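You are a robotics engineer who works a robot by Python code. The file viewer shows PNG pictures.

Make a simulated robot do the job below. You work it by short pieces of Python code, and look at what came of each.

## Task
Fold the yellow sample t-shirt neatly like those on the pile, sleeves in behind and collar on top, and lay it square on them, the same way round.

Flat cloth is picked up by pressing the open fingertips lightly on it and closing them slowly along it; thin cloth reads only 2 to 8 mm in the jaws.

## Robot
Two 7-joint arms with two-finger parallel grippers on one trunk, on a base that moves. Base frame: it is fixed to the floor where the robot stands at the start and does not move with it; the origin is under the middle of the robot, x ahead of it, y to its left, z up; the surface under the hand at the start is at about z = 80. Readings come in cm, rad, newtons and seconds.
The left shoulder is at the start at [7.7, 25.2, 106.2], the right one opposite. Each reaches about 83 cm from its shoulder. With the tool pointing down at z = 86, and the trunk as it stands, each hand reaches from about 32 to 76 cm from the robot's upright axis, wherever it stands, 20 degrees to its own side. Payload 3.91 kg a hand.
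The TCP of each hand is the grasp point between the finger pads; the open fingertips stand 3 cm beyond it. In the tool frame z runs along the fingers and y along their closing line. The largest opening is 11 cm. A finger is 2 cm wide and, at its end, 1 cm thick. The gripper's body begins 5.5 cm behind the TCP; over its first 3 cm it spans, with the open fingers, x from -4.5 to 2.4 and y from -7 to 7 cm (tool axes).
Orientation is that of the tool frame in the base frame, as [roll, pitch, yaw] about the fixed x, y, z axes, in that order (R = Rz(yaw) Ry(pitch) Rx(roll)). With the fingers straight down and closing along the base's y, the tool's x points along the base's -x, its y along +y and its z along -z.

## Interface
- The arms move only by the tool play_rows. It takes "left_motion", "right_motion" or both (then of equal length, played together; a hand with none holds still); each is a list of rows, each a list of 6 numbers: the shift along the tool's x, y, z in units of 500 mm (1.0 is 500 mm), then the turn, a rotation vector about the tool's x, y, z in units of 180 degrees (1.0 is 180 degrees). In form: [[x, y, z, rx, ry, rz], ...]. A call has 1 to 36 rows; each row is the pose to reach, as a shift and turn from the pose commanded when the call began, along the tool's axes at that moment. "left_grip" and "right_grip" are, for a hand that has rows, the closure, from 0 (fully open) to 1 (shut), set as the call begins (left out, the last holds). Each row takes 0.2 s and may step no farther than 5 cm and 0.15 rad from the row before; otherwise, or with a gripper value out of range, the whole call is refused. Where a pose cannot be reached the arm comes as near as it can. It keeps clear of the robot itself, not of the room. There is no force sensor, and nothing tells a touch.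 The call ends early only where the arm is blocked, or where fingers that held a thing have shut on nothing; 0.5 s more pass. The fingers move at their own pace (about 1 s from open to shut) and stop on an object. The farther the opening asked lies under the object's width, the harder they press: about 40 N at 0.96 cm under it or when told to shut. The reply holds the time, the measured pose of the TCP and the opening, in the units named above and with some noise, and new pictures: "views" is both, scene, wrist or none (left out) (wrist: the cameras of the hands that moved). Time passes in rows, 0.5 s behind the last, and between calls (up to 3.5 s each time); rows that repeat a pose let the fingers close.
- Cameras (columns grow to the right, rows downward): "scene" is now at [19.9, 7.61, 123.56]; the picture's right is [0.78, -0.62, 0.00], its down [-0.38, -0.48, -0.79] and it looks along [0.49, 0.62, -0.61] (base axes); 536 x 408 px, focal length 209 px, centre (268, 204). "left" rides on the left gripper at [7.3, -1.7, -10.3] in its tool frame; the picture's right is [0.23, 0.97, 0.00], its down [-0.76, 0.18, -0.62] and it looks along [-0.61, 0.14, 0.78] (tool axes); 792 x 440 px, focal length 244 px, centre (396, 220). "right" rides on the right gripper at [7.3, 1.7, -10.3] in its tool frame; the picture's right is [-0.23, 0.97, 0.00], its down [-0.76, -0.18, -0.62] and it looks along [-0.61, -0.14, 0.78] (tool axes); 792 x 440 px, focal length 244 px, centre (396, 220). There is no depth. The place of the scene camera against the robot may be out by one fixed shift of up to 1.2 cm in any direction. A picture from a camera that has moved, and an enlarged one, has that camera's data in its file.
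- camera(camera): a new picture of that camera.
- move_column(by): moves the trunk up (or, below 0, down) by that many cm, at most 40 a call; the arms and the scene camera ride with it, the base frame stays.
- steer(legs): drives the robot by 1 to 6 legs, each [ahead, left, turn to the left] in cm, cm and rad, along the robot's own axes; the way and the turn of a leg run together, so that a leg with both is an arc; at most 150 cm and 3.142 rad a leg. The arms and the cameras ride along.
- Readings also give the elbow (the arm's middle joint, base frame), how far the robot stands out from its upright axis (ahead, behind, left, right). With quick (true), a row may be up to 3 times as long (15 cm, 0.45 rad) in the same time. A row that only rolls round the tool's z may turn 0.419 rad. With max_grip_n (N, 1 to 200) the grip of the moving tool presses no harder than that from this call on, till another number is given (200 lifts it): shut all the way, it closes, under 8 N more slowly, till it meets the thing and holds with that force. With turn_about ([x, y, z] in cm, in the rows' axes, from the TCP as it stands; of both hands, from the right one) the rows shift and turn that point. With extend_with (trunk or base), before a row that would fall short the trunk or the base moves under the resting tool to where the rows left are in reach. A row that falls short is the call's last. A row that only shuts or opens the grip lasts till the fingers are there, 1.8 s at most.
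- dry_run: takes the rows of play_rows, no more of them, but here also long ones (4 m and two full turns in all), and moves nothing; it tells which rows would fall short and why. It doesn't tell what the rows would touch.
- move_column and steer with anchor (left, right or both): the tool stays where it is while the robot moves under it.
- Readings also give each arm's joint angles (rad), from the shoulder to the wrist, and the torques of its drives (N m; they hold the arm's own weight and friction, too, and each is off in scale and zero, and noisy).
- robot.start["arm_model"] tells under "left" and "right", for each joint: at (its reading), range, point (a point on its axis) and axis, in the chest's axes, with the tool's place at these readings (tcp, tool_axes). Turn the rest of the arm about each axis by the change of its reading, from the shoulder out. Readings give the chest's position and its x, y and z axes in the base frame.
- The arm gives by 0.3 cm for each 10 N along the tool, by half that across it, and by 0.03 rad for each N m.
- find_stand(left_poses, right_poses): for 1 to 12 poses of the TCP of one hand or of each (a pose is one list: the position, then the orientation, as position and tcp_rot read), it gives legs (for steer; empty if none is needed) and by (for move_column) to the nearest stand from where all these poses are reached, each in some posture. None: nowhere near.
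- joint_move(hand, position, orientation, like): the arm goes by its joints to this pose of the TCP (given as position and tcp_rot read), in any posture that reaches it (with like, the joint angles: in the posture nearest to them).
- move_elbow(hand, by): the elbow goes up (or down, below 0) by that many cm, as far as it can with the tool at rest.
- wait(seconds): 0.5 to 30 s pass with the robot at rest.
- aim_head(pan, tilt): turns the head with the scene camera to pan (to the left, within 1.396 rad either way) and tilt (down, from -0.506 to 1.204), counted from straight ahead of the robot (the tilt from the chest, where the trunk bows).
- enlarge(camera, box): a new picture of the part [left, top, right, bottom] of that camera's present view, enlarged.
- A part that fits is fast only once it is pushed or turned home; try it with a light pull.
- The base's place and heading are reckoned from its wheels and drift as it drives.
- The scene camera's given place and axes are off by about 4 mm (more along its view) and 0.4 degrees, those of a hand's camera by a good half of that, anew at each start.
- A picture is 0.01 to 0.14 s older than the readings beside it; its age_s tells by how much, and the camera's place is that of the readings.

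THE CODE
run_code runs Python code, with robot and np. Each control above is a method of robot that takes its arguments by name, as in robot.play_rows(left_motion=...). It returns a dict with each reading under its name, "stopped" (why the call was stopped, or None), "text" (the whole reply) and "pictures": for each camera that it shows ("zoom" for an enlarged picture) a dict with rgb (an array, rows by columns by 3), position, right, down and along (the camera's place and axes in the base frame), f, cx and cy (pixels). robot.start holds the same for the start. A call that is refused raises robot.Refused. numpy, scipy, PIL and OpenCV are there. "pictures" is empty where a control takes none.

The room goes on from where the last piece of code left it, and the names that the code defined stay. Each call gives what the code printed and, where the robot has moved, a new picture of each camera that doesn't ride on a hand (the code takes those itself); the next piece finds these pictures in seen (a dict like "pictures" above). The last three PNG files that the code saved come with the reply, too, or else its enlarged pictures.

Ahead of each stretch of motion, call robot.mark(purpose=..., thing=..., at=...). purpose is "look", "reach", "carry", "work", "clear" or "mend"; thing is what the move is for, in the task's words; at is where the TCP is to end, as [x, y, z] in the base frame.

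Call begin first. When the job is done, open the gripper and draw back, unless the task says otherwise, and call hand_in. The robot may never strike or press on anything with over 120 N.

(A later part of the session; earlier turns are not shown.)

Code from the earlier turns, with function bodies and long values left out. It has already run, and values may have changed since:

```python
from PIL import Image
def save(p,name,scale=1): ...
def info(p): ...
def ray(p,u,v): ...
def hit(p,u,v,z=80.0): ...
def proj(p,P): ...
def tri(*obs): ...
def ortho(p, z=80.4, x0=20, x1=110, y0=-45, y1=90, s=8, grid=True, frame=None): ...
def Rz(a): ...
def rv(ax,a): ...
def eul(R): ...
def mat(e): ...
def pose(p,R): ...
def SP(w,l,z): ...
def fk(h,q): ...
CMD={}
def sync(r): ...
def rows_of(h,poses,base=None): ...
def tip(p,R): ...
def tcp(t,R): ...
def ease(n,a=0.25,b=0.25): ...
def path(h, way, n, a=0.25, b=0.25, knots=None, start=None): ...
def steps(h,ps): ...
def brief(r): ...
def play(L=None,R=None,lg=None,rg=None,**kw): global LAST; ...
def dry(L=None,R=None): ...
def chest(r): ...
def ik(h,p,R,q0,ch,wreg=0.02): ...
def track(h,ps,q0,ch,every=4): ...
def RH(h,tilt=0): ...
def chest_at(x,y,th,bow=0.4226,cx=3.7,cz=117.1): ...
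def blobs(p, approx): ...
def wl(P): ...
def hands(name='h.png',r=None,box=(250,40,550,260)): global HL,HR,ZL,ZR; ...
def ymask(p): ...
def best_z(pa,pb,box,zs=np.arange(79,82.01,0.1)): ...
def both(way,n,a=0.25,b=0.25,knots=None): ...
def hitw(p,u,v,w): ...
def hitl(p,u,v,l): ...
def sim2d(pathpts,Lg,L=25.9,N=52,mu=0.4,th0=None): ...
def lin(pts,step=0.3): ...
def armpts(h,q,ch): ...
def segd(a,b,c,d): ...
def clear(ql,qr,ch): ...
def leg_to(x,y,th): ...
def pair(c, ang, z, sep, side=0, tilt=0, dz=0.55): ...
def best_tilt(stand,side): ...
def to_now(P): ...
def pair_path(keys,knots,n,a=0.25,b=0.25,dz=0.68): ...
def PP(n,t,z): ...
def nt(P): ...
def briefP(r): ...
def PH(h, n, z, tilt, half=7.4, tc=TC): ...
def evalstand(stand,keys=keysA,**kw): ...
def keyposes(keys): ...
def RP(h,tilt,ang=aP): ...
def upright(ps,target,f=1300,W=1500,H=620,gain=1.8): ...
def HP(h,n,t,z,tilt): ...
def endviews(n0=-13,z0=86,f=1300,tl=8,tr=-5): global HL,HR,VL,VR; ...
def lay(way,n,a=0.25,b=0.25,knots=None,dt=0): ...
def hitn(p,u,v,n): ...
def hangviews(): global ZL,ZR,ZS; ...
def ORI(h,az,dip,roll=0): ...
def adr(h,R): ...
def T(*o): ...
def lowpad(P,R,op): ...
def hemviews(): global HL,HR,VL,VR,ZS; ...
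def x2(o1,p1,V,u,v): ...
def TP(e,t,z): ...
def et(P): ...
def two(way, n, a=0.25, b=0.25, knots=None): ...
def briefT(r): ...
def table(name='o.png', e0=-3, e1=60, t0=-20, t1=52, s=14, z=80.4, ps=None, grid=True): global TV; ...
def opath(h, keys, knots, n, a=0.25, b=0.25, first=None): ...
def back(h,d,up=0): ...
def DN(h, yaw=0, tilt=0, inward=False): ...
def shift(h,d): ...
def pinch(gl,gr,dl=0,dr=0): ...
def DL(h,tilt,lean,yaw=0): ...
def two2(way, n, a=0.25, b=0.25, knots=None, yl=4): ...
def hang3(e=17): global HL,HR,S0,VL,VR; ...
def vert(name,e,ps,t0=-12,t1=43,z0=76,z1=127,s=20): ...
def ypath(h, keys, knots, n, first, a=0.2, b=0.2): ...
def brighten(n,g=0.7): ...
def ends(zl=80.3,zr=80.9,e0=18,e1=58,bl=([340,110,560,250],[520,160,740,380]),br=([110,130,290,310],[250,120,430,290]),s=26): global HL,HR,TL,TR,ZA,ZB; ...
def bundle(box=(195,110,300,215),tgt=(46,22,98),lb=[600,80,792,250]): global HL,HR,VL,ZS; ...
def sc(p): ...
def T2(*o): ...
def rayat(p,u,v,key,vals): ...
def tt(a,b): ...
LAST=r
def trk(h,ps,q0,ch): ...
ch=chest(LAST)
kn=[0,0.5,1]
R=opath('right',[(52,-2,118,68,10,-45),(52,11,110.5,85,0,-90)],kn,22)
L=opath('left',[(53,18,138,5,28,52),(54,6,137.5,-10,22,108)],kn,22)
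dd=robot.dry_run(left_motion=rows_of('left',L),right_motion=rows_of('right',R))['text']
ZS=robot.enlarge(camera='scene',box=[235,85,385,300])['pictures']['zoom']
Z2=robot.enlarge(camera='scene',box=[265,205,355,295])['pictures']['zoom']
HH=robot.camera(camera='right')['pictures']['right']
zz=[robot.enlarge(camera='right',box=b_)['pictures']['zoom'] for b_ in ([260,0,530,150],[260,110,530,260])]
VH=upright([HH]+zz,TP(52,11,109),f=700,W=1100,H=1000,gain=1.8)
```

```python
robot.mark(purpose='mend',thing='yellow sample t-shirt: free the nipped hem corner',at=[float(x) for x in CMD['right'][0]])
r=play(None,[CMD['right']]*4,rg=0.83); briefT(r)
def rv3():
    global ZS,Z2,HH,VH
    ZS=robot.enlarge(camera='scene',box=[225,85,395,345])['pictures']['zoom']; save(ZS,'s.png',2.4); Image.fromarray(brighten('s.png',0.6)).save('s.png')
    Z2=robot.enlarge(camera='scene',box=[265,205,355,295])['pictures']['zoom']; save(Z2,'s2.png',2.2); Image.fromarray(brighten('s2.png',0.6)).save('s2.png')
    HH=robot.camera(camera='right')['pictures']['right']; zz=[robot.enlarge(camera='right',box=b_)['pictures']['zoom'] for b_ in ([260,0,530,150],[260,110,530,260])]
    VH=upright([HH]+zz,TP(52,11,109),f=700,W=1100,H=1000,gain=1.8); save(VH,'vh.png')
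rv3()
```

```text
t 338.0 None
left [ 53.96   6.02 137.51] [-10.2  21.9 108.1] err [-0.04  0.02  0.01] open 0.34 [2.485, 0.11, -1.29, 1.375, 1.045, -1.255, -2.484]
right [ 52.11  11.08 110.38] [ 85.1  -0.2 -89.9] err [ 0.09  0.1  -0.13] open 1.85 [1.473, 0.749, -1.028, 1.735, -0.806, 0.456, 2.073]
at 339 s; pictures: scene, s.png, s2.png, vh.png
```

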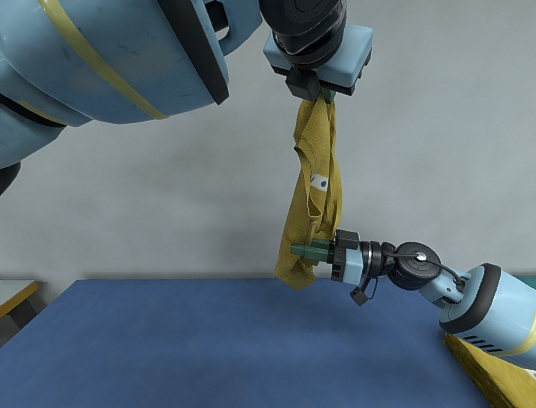

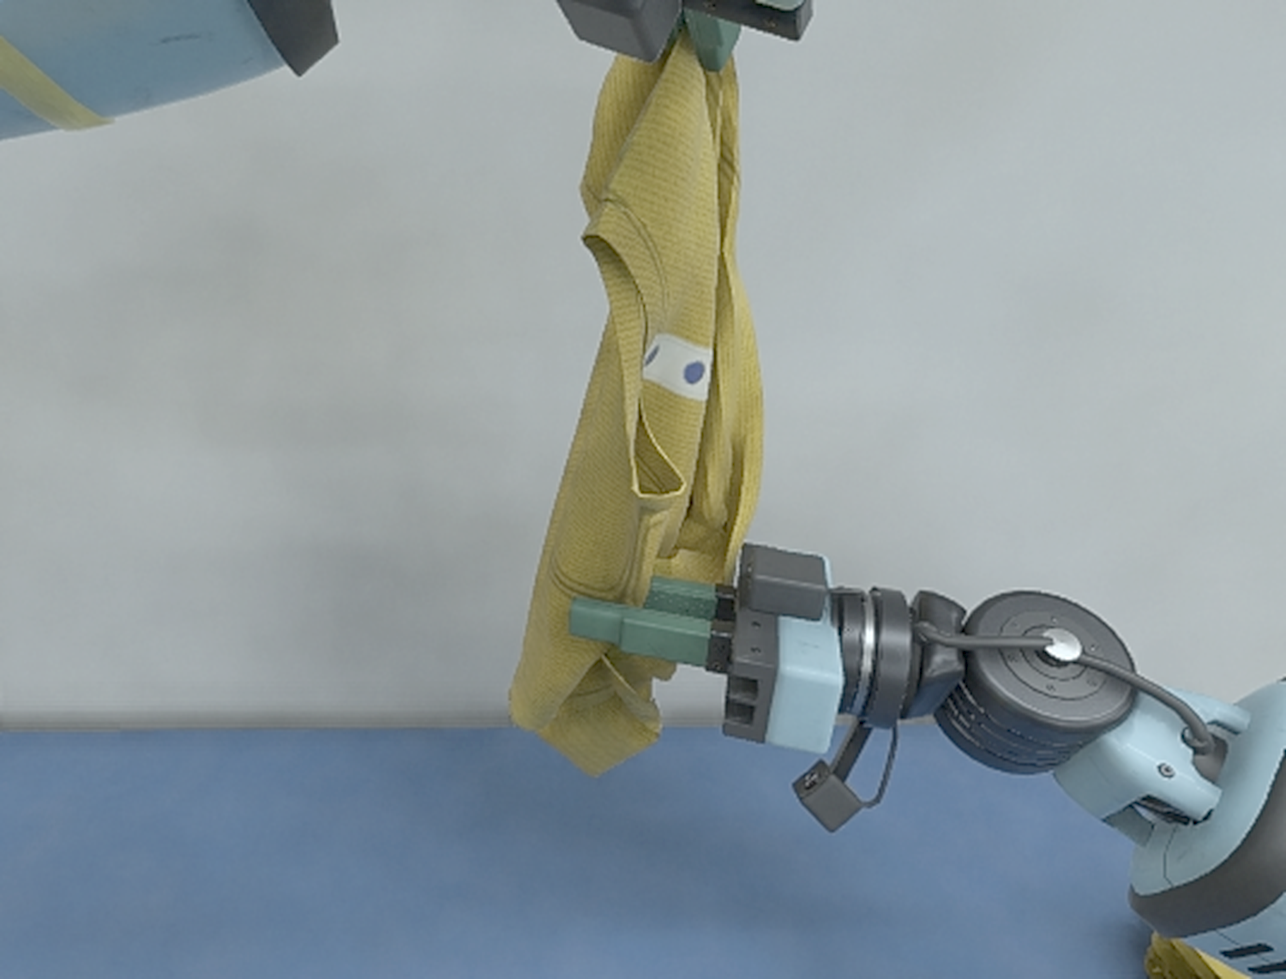

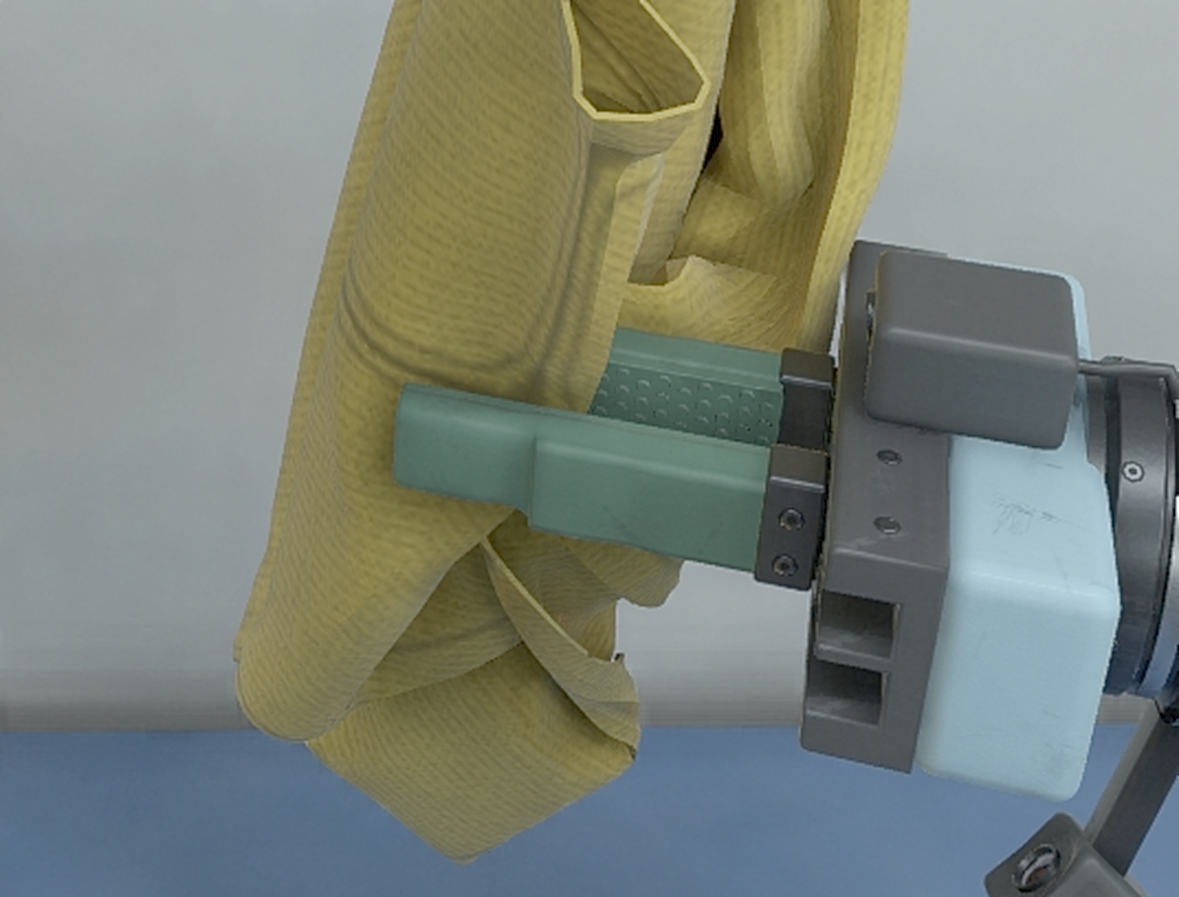

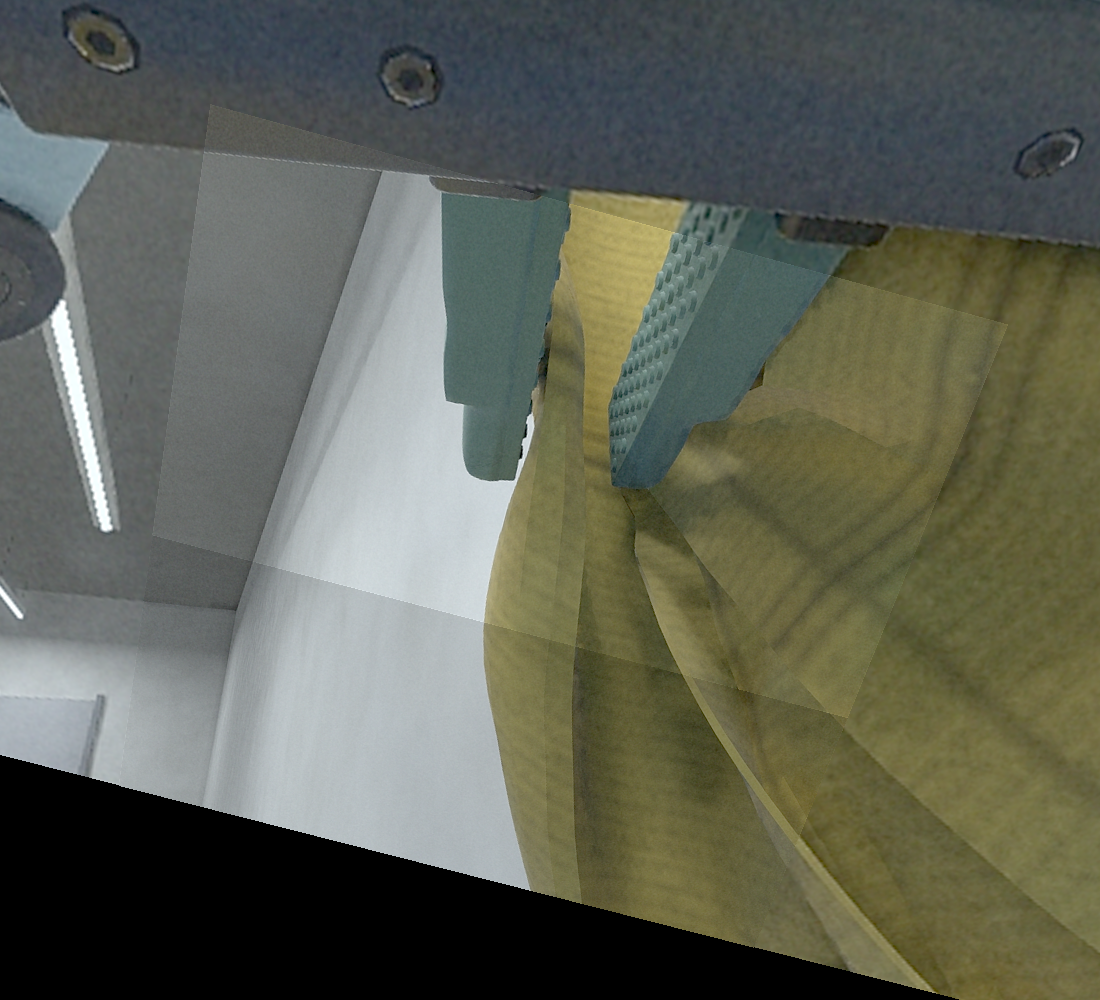

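```python
a=robot.enlarge(camera='right',box=[335,120,425,210])['pictures']['zoom']
V=upright([HH,a],TP(53,11.5,110),f=2600,W=1100,H=1000,gain=2.0); save(V,'a.png')
b=robot.enlarge(camera='right',box=[200,0,460,200])['pictures']['zoom']; save(b,'b.png',1.5); Image.fromarray(brighten('b.png',0.55)).save('b.png')
HL=robot.camera(camera='left')['pictures']['left']; HR=robot.camera(camera='right')['pictures']['right']
Image.fromarray(np.vstack([HL['rgb'],HR['rgb']])).save('h.png'); Image.fromarray(brighten('h.png',0.7)).save('h.png')
```

```text
at 339 s; pictures: a.png, b.png, h.png
```

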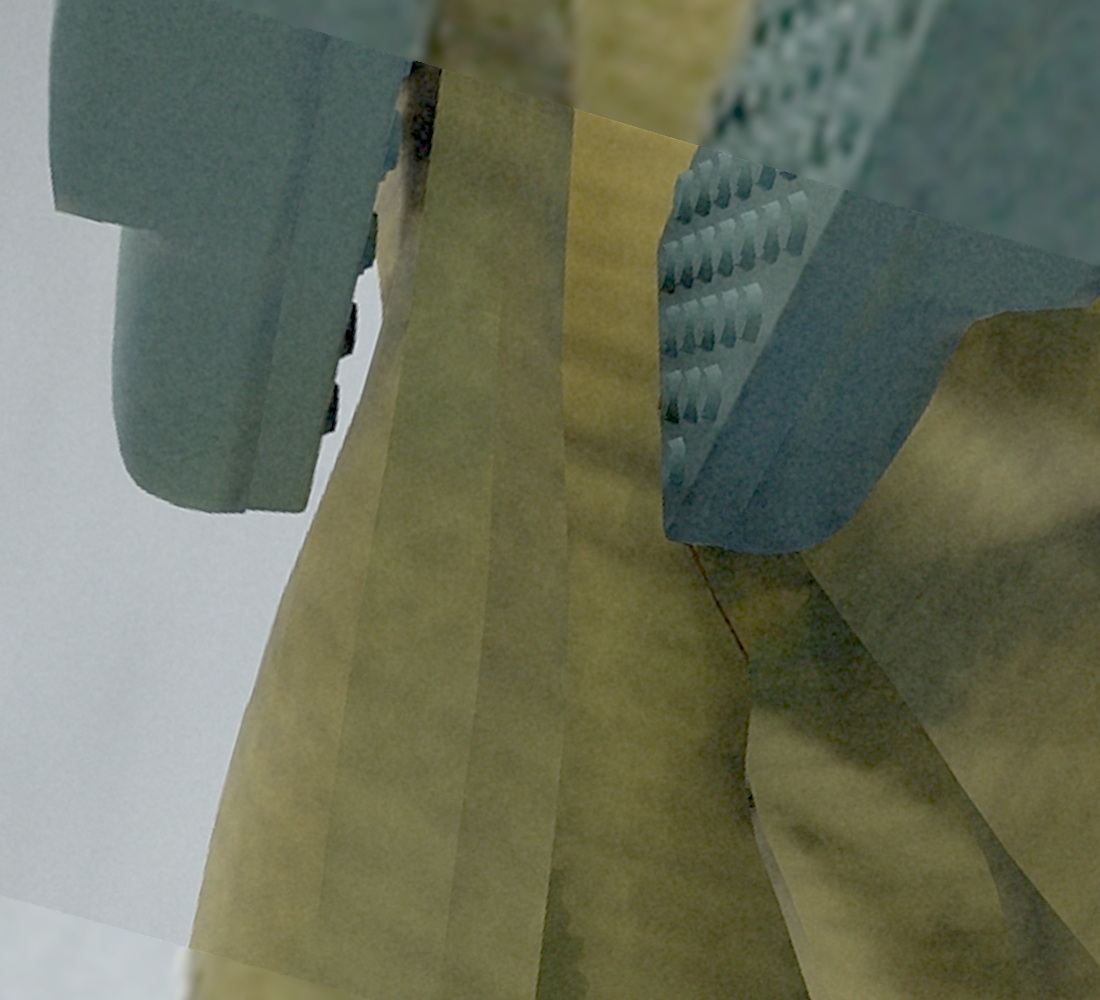

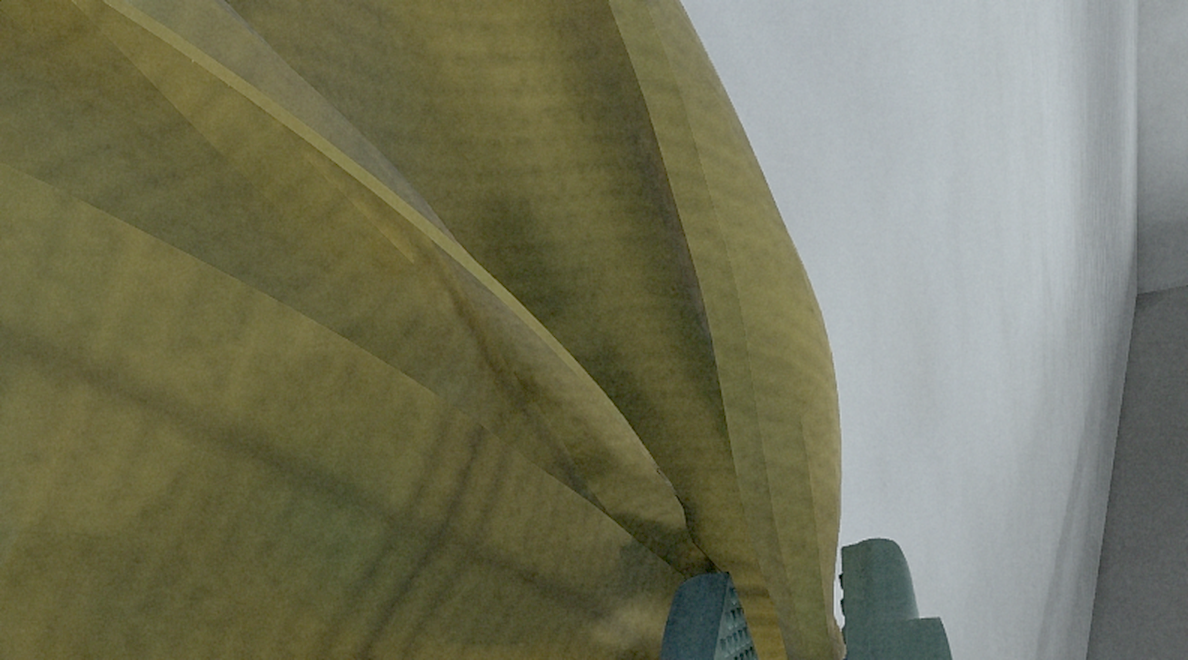

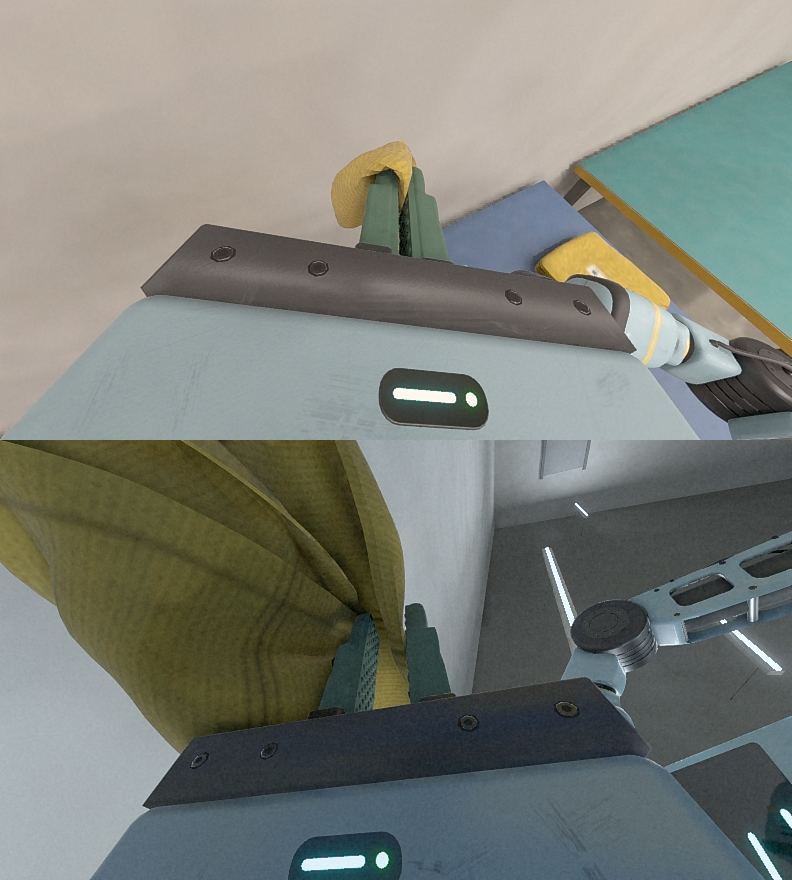

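```python
R=opath('right',[(49.3,10.8,110.7,85,0,-90)],[0,1],4)
robot.mark(purpose='mend',thing='yellow sample t-shirt: free the nipped hem corner',at=[float(x) for x in R[-1][0]])
r=play(None,R); briefT(r); rv3()
```

```text
t 339.8 None
left [ 53.95   6.02 137.51] [-10.2  22.  108.2] err [-0.05  0.02  0.01] open 0.34 [2.485, 0.11, -1.29, 1.375, 1.045, -1.255, -2.484]
right [ 49.41  10.92 110.63] [ 85.1  -0.2 -89.9] err [ 0.09  0.14 -0.08] open 1.85 [1.471, 0.815, -1.058, 1.852, -0.82, 0.389, 2.117]
at 342 s; pictures: scene, s.png, s2.png, vh.png
```

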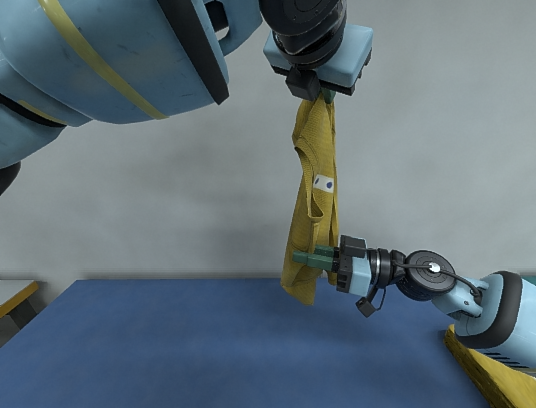

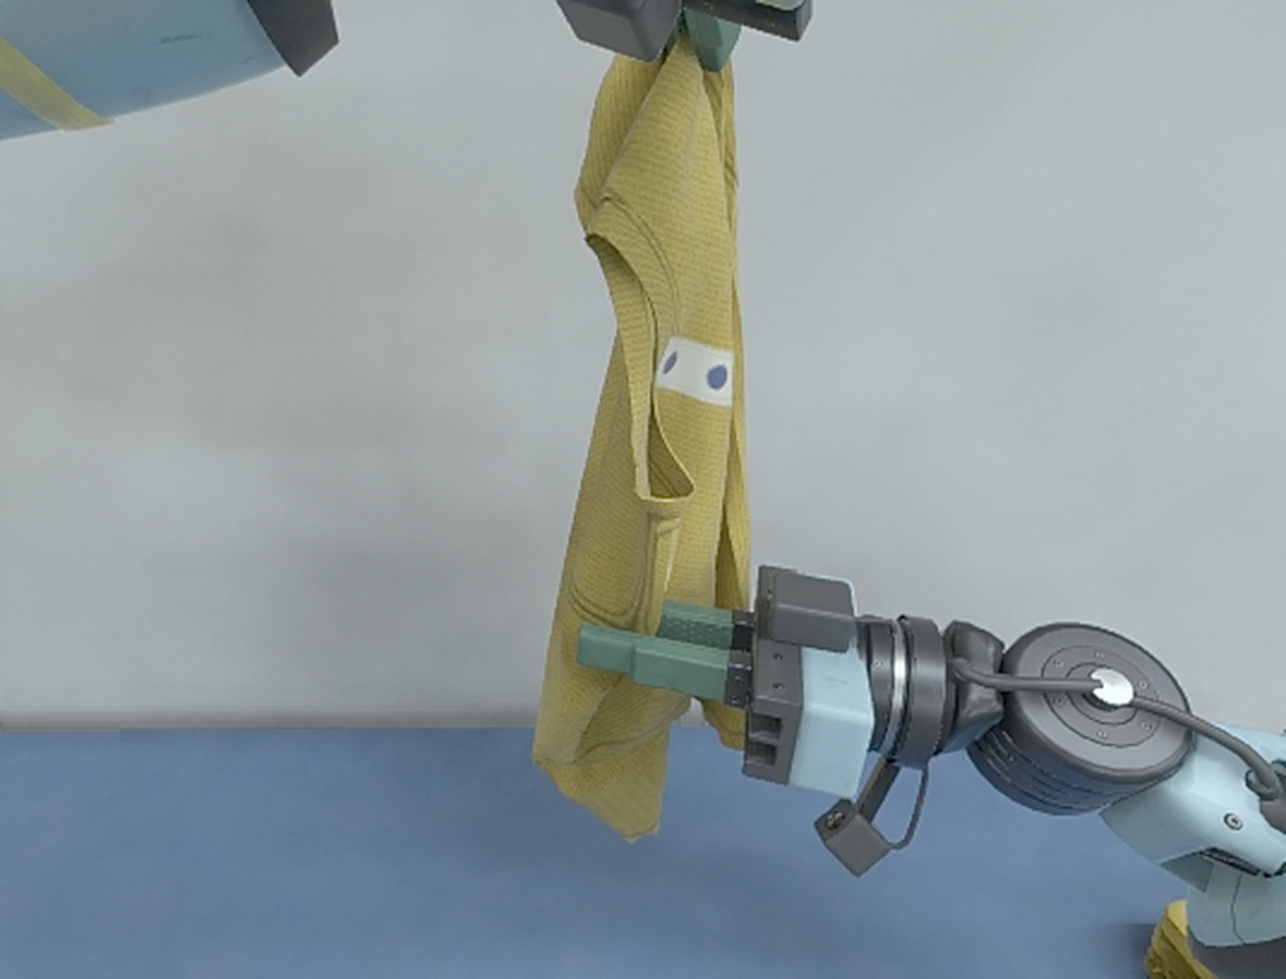

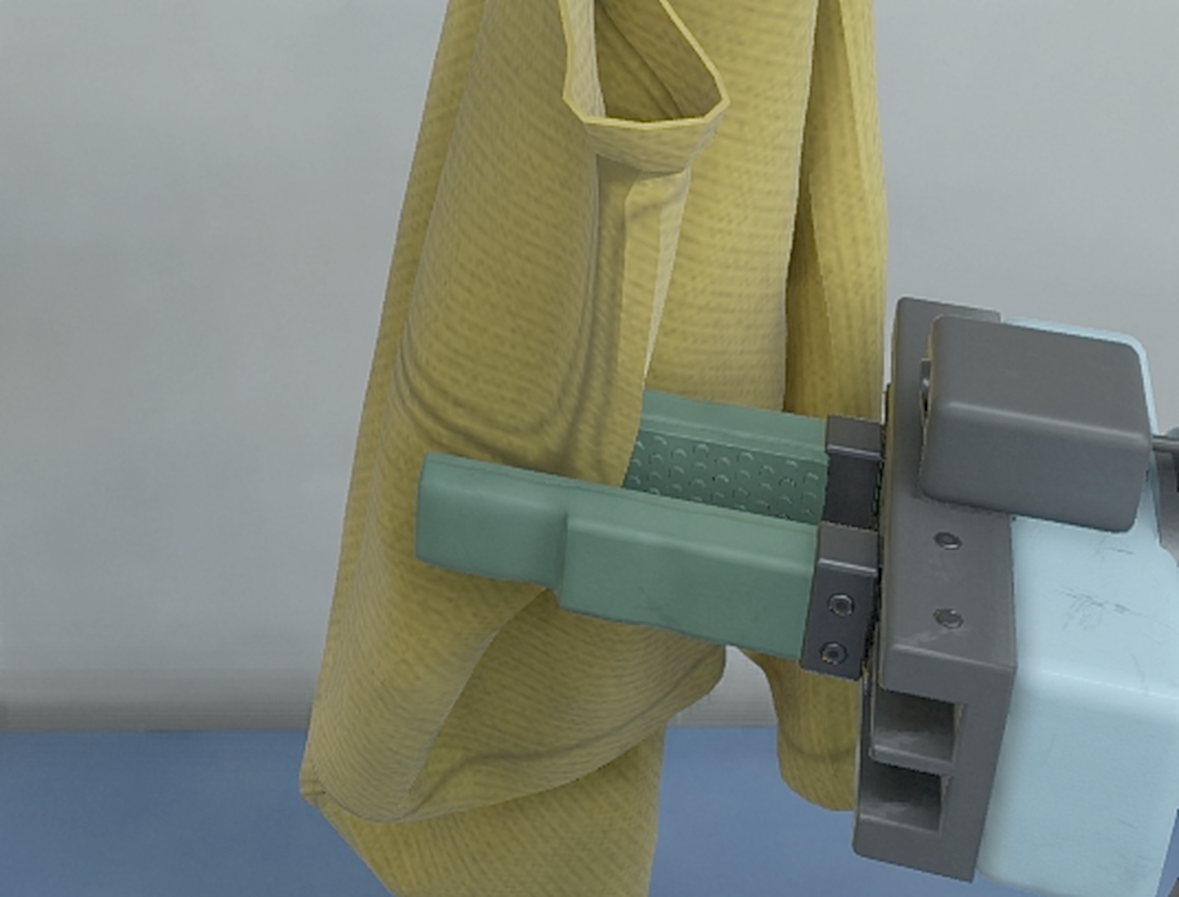

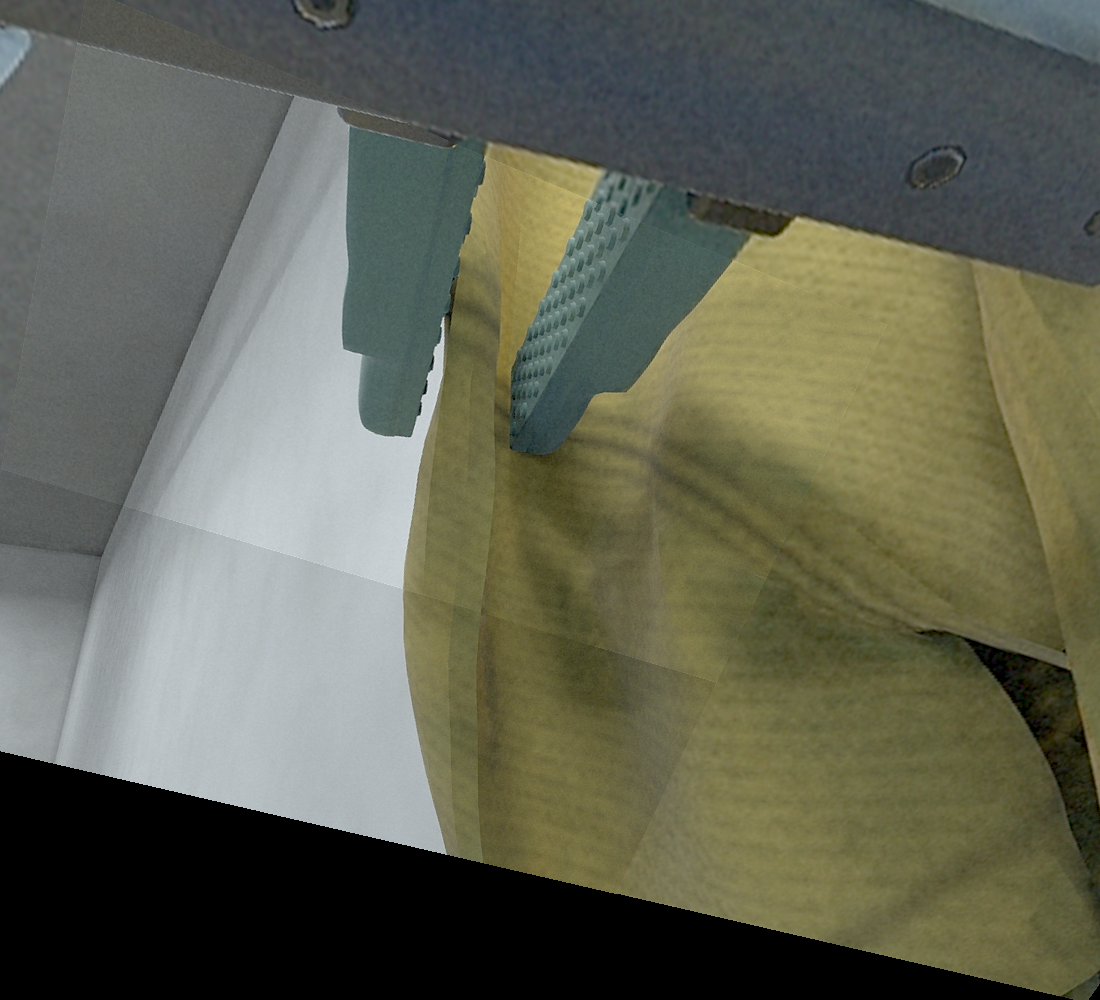

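```python
R=opath('right',[(49.3,10.6,111.0,85,0,-90)],[0,1],2)
robot.mark(purpose='reach',thing='shoulder of the yellow sample t-shirt',at=[float(x) for x in R[-1][0]])
r=play(None,R+[R[-1]]*2,rg=1.0); briefT(r); rv3()
ch=chest(LAST)
kn=[0,0.5,1]
for azm,dm,rm,tm,zm in ((45,5,-60,-3,118),(30,0,-60,-3,118),(30,15,-50,-3,118),(20,0,-60,-3,118)):
    R=opath('right',[(50,tm,zm,azm,dm,rm),(50,1,134.7,13.6,33,0)],kn,24)
    print(azm,dm); track('right',R,LAST['right_joint angles'],ch,every=4)
```

```text
t 342.5 None
left [ 53.96   6.02 137.51] [-10.2  22.  108.2] err [-0.04  0.02  0.01] open 0.34 [2.485, 0.11, -1.29, 1.375, 1.045, -1.255, -2.484]
right [ 49.36  10.7  110.91] [ 85.1  -0.3 -89.9] err [ 0.04  0.11 -0.1 ] open 0.28 [1.475, 0.822, -1.054, 1.855, -0.817, 0.391, 2.121]
45 5
0 [ 1.48  0.84 -1.06  1.87 -0.82  0.38  2.13] 0.0 0.0 [ 62. -19. 106.]
4 [ 1.61  1.05 -1.22  2.02 -0.94  0.14  2.25] 0.0 0.0 [ 59. -24. 110.]
8 [ 2.48  1.16 -2.14  2.18 -0.54 -0.26  1.9 ] 0.0 0.0 [ 56. -27. 122.]
12 [ 2.97  0.98 -2.53  2.3  -0.07 -0.57  1.5 ] 0.0 0.0 [ 55. -24. 132.]
16 [ 2.97  0.89 -2.18  2.24  0.79 -0.85  0.57] 0.0 0.0 [ 55. -22. 134.]
20 [ 2.97  0.67 -1.91  1.92  1.37 -1.18 -0.16] 0.0 0.0 [ 56. -15. 139.]
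23 [ 2.97  0.57 -1.85  1.76  1.5  -1.28 -0.37] 0.0 0.0 [ 56. -12. 140.]
30 0
0 [ 1.49  0.84 -1.07  1.87 -0.83  0.37  2.14] 0.0 0.0 [ 62. -19. 106.]
4 [ 2.    1.07 -1.71  2.12 -0.7  -0.2   2.11] 0.0 0.0 [ 60. -24. 116.]
8 [ 2.38  1.1  -2.06  2.33 -0.22 -0.72  1.58] 0.0 0.0 [ 58. -25. 122.]
12 [ 2.58  0.99 -2.12  2.39  0.05 -1.06  1.25] 0.0 0.0 [ 59. -23. 126.]
16 [ 2.91  0.8  -2.14  2.29  0.65 -1.11  0.78] 0.0 0.0 [ 57. -19. 135.]
20 [ 2.97  0.65 -1.91  1.93  1.33 -1.22 -0.09] 0.0 0.0 [ 56. -15. 139.]
23 [ 2.97  0.57 -1.85  1.76  1.5  -1.28 -0.37] 0.0 0.0 [ 56. -12. 140.]
30 15
0 [ 1.49  0.84 -1.07  1.88 -0.83  0.37  2.14] 0.0 0.0 [ 62. -19. 106.]
4 [ 1.12  0.8  -0.56  2.12 -2.    0.59  3.  ] 0.0 0.001 [ 58. -19.  99.]
8 [ 1.05  0.53 -0.24  2.31 -2.5   1.22  3.  ] 0.0 0.0 [ 58. -13.  94.]
12 [ 1.34  0.54 -0.4   2.31 -2.64  1.59  2.96] 0.0 0.0 [ 63. -11. 101.]
16 [ 1.7   0.48 -0.56  2.16 -2.57  1.89  2.78] 0.0 0.0 [ 68.  -8. 110.]
20 [ 2.07  0.41 -0.72  1.88 -2.37  2.01  2.56] 0.0 0.0 [ 68.  -5. 121.]
23 [ 2.18  0.38 -0.78  1.76 -2.3   2.01  2.47] 0.0 0.0 [ 68.  -4. 124.]
20 0
0 [ 1.49  0.84 -1.08  1.88 -0.83  0.36  2.15] 0.0 0.0 [ 62. -19. 106.]
4 [ 2.1   1.05 -1.84  2.18 -0.51 -0.38  1.95] 0.0 0.0 [ 60. -24. 118.]
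8 [ 2.34  1.   -2.    2.38 -0.1  -1.07  1.51] 0.0 0.0 [ 61. -22. 122.]
12 [ 2.5   0.9  -2.02  2.39  0.13 -1.31  1.23] 0.0 0.0 [ 61. -20. 126.]
16 [ 2.8   0.8  -2.    2.28  0.66 -1.24  0.73] 0.0 0.0 [ 58. -19. 133.]
20 [ 2.97  0.65 -1.91  1.93  1.33 -1.22 -0.09] 0.0 0.0 [ 56. -15. 139.]
23 [ 2.97  0.57 -1.85  1.76  1.5  -1.28 -0.37] 0.0 0.0 [ 56. -12. 140.]
at 343 s; pictures: scene, s.png, s2.png, vh.png
```

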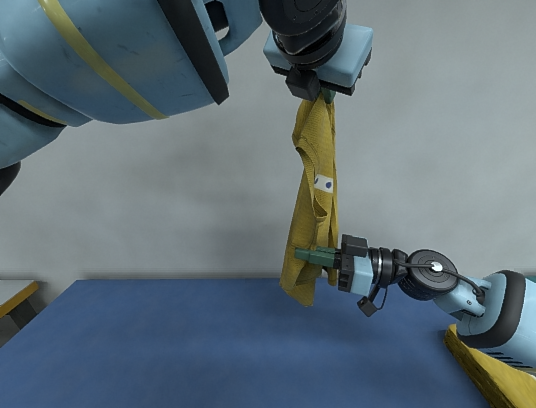

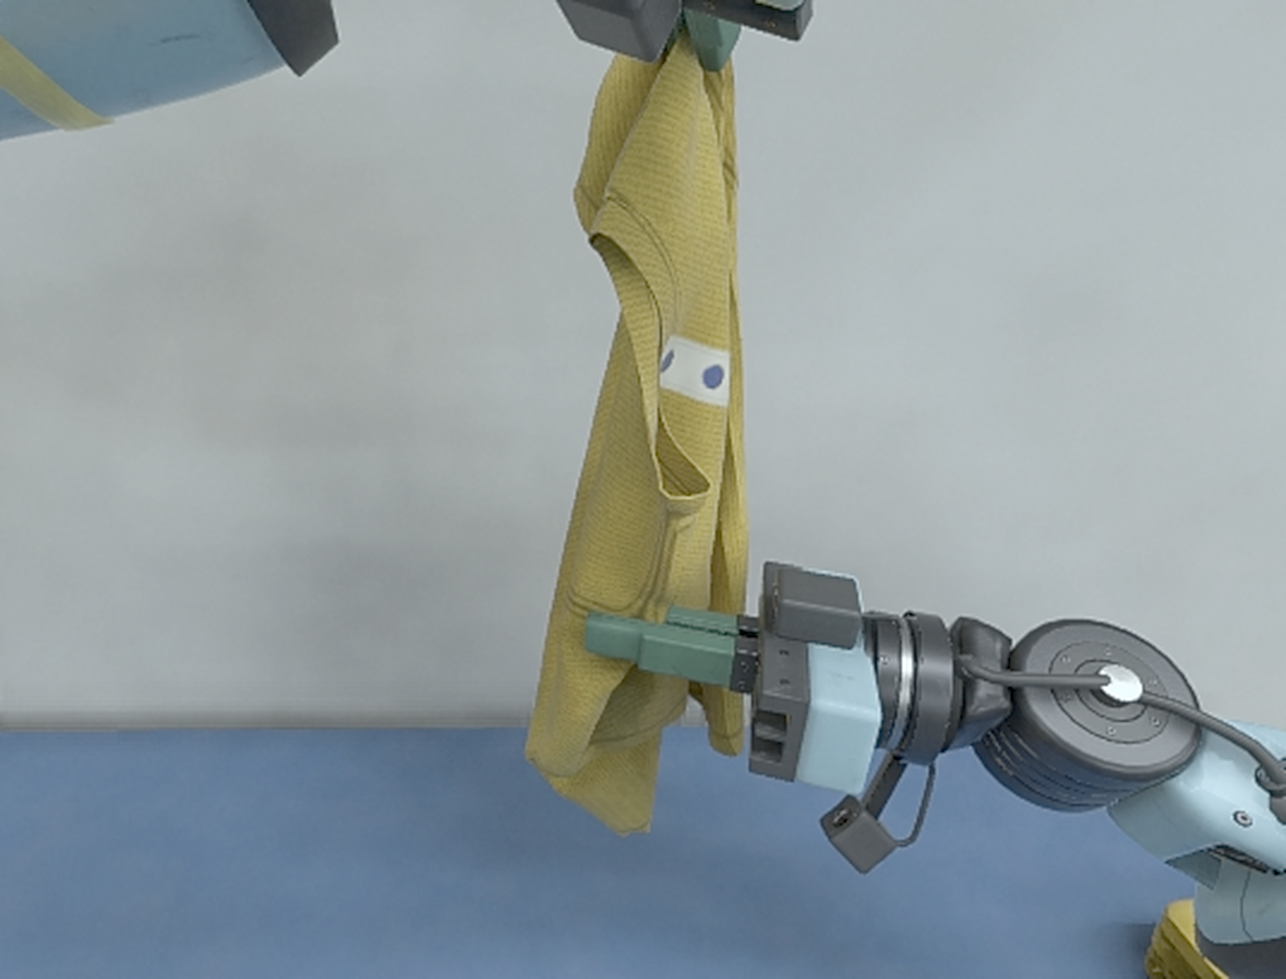

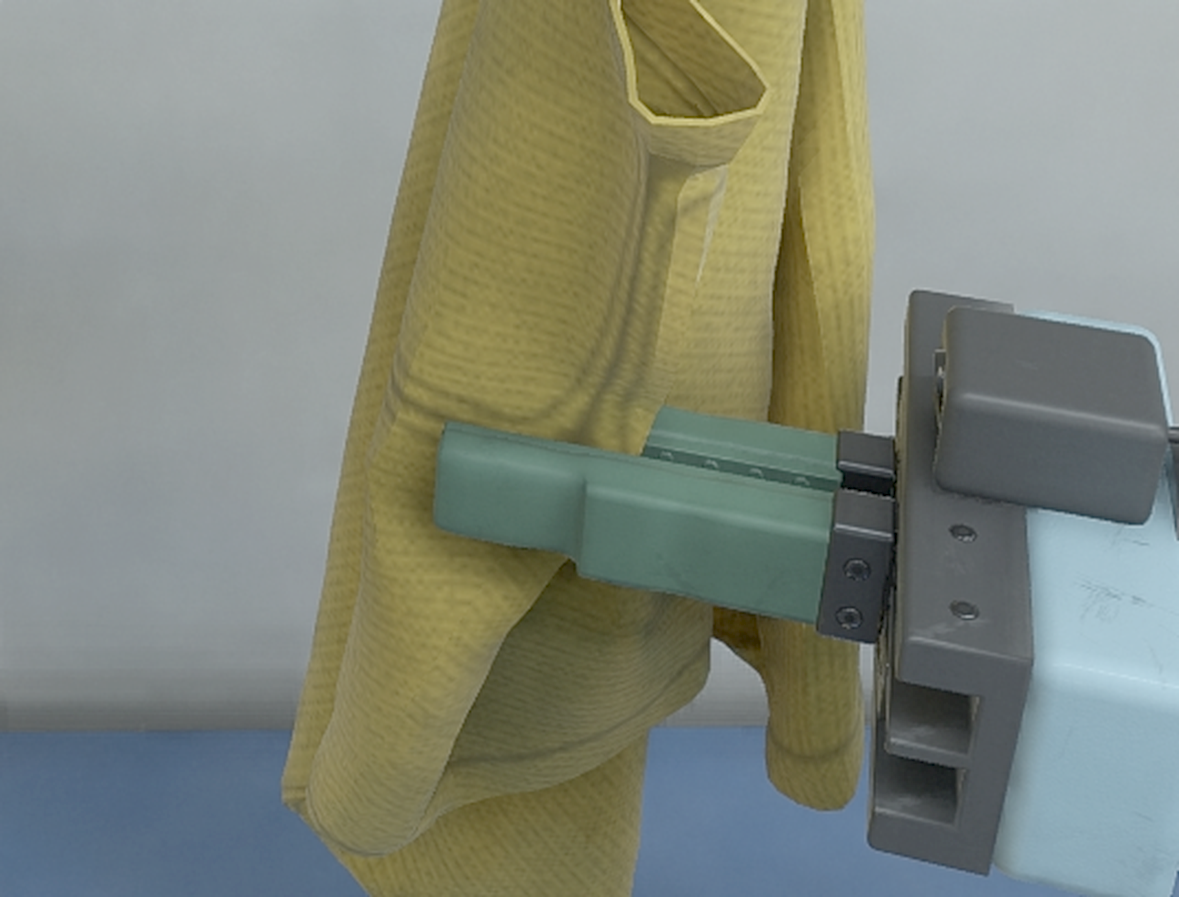

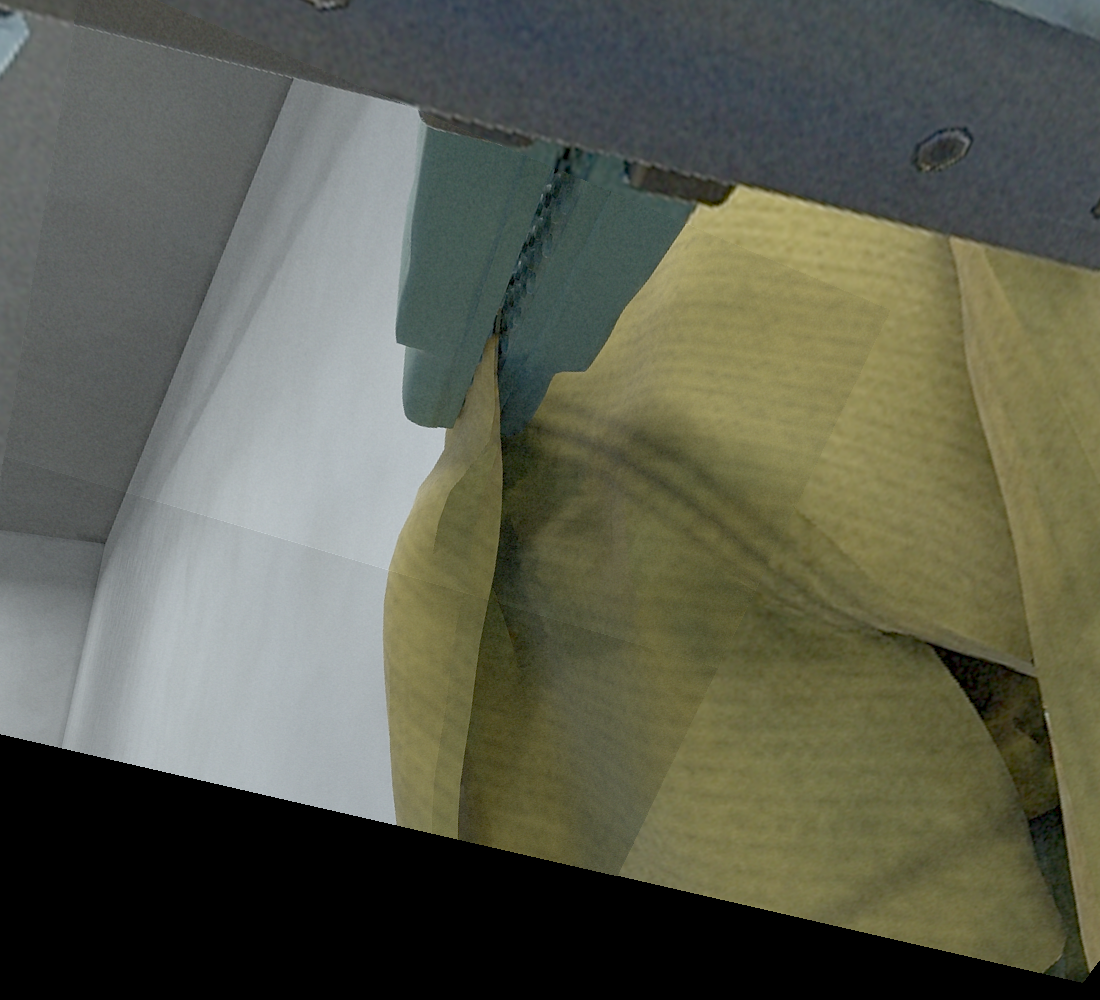

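```python
R=opath('right',[(50,-2,118,35,2,-60),(50,0.5,134.7,13.6,36,0)],kn,24)
L=opath('left',[(52,18,137.5,5,28,52),(50,30.7,134,13.6,36,0)],kn,24)
print(steps('left',L),steps('right',R),[float(round(np.linalg.norm(tip(*a)-tip(*b)),1)) for a,b in zip(L,R)][::2])
trk('left',L,LAST['left_joint angles'],ch); trk('right',R,LAST['right_joint angles'],ch)
dd=robot.dry_run(left_motion=rows_of('left',L),right_motion=rows_of('right',R))['text']; print(dd)
if 'every row is in reach' in dd and max(steps('left',L)[1],steps('right',R)[1])<0.15:
    robot.mark(purpose='mend',thing='yellow sample t-shirt: hang it by both shoulders',at=[float(x) for x in R[-1][0]])
    r=play(L,R); briefT(r); print(et(r['left_elbow']),et(r['right_elbow']))
```

```text
(np.float64(1.34), 0.115) (np.float64(2.17), 0.134) [27.2, 26.5, 26.0, 26.2, 26.9, 27.7, 28.1, 28.3, 28.4, 28.9, 29.6, 30.1]
left [ 2.29  0.48 -0.94  1.74  1.03 -1.91 -0.58] err 0.0 elbow [ 28.5   53.9  126.92] lowest 126.9
right [ 2.97  0.57 -1.85  1.72  1.56 -1.3  -0.43] err 0.0 elbow [ 16.75 -25.19 140.31] lowest 105.9
every row is in reach
t 348.4 None
left [ 49.98  30.69 133.99] [13.4 35.8 -0. ] err [-0.03 -0.01 -0.02] open 0.34 [2.393, 0.541, -1.101, 1.751, 1.138, -1.799, -0.524]
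right [ 50.01   0.62 134.53] [13.3 35.9 -0.1] err [-0.02  0.13 -0.17] open 0.28 [2.697, 0.592, -1.499, 1.724, 1.365, -1.541, -0.436]
[ 26.61  55.64 129.39] [ 21.63 -25.75 135.6 ]
at 348 s; pictures: scene
```

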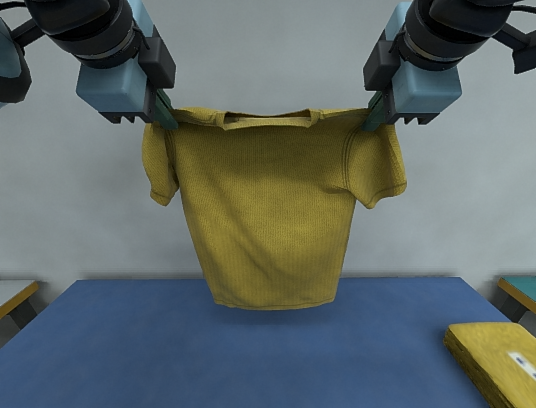

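```python
p=robot.camera(camera='scene')['pictures']['scene']
ps=[p]+[robot.enlarge(camera='scene',box=b_)['pictures']['zoom'] for b_ in ([130,90,290,215],[265,90,425,215],[165,195,290,320],[260,195,385,320])]
vert('v.png',51,[sc(x) for x in ps],t0=-12,t1=43,z0=80,z1=140,s=18)
HL=robot.camera(camera='left')['pictures']['left']; HR=robot.camera(camera='right')['pictures']['right']
a=[robot.enlarge(camera='left',box=b_)['pictures']['zoom'] for b_ in ([150,40,430,220],[20,100,300,300])]
VL=upright([HL]+a,TP(51,28,118),f=520,W=800,H=900,gain=1.7)
b_=[robot.enlarge(camera='right',box=b_)['pictures']['zoom'] for b_ in ([360,40,640,220],[490,100,770,300])]
VR=upright([HR]+b_,TP(51,3,118),f=520,W=800,H=900,gain=1.3)
Image.fromarray(np.hstack([VL['rgb'],VR['rgb']])).save('h.png')
```

```text
at 350 s; pictures: v.png, h.png
```

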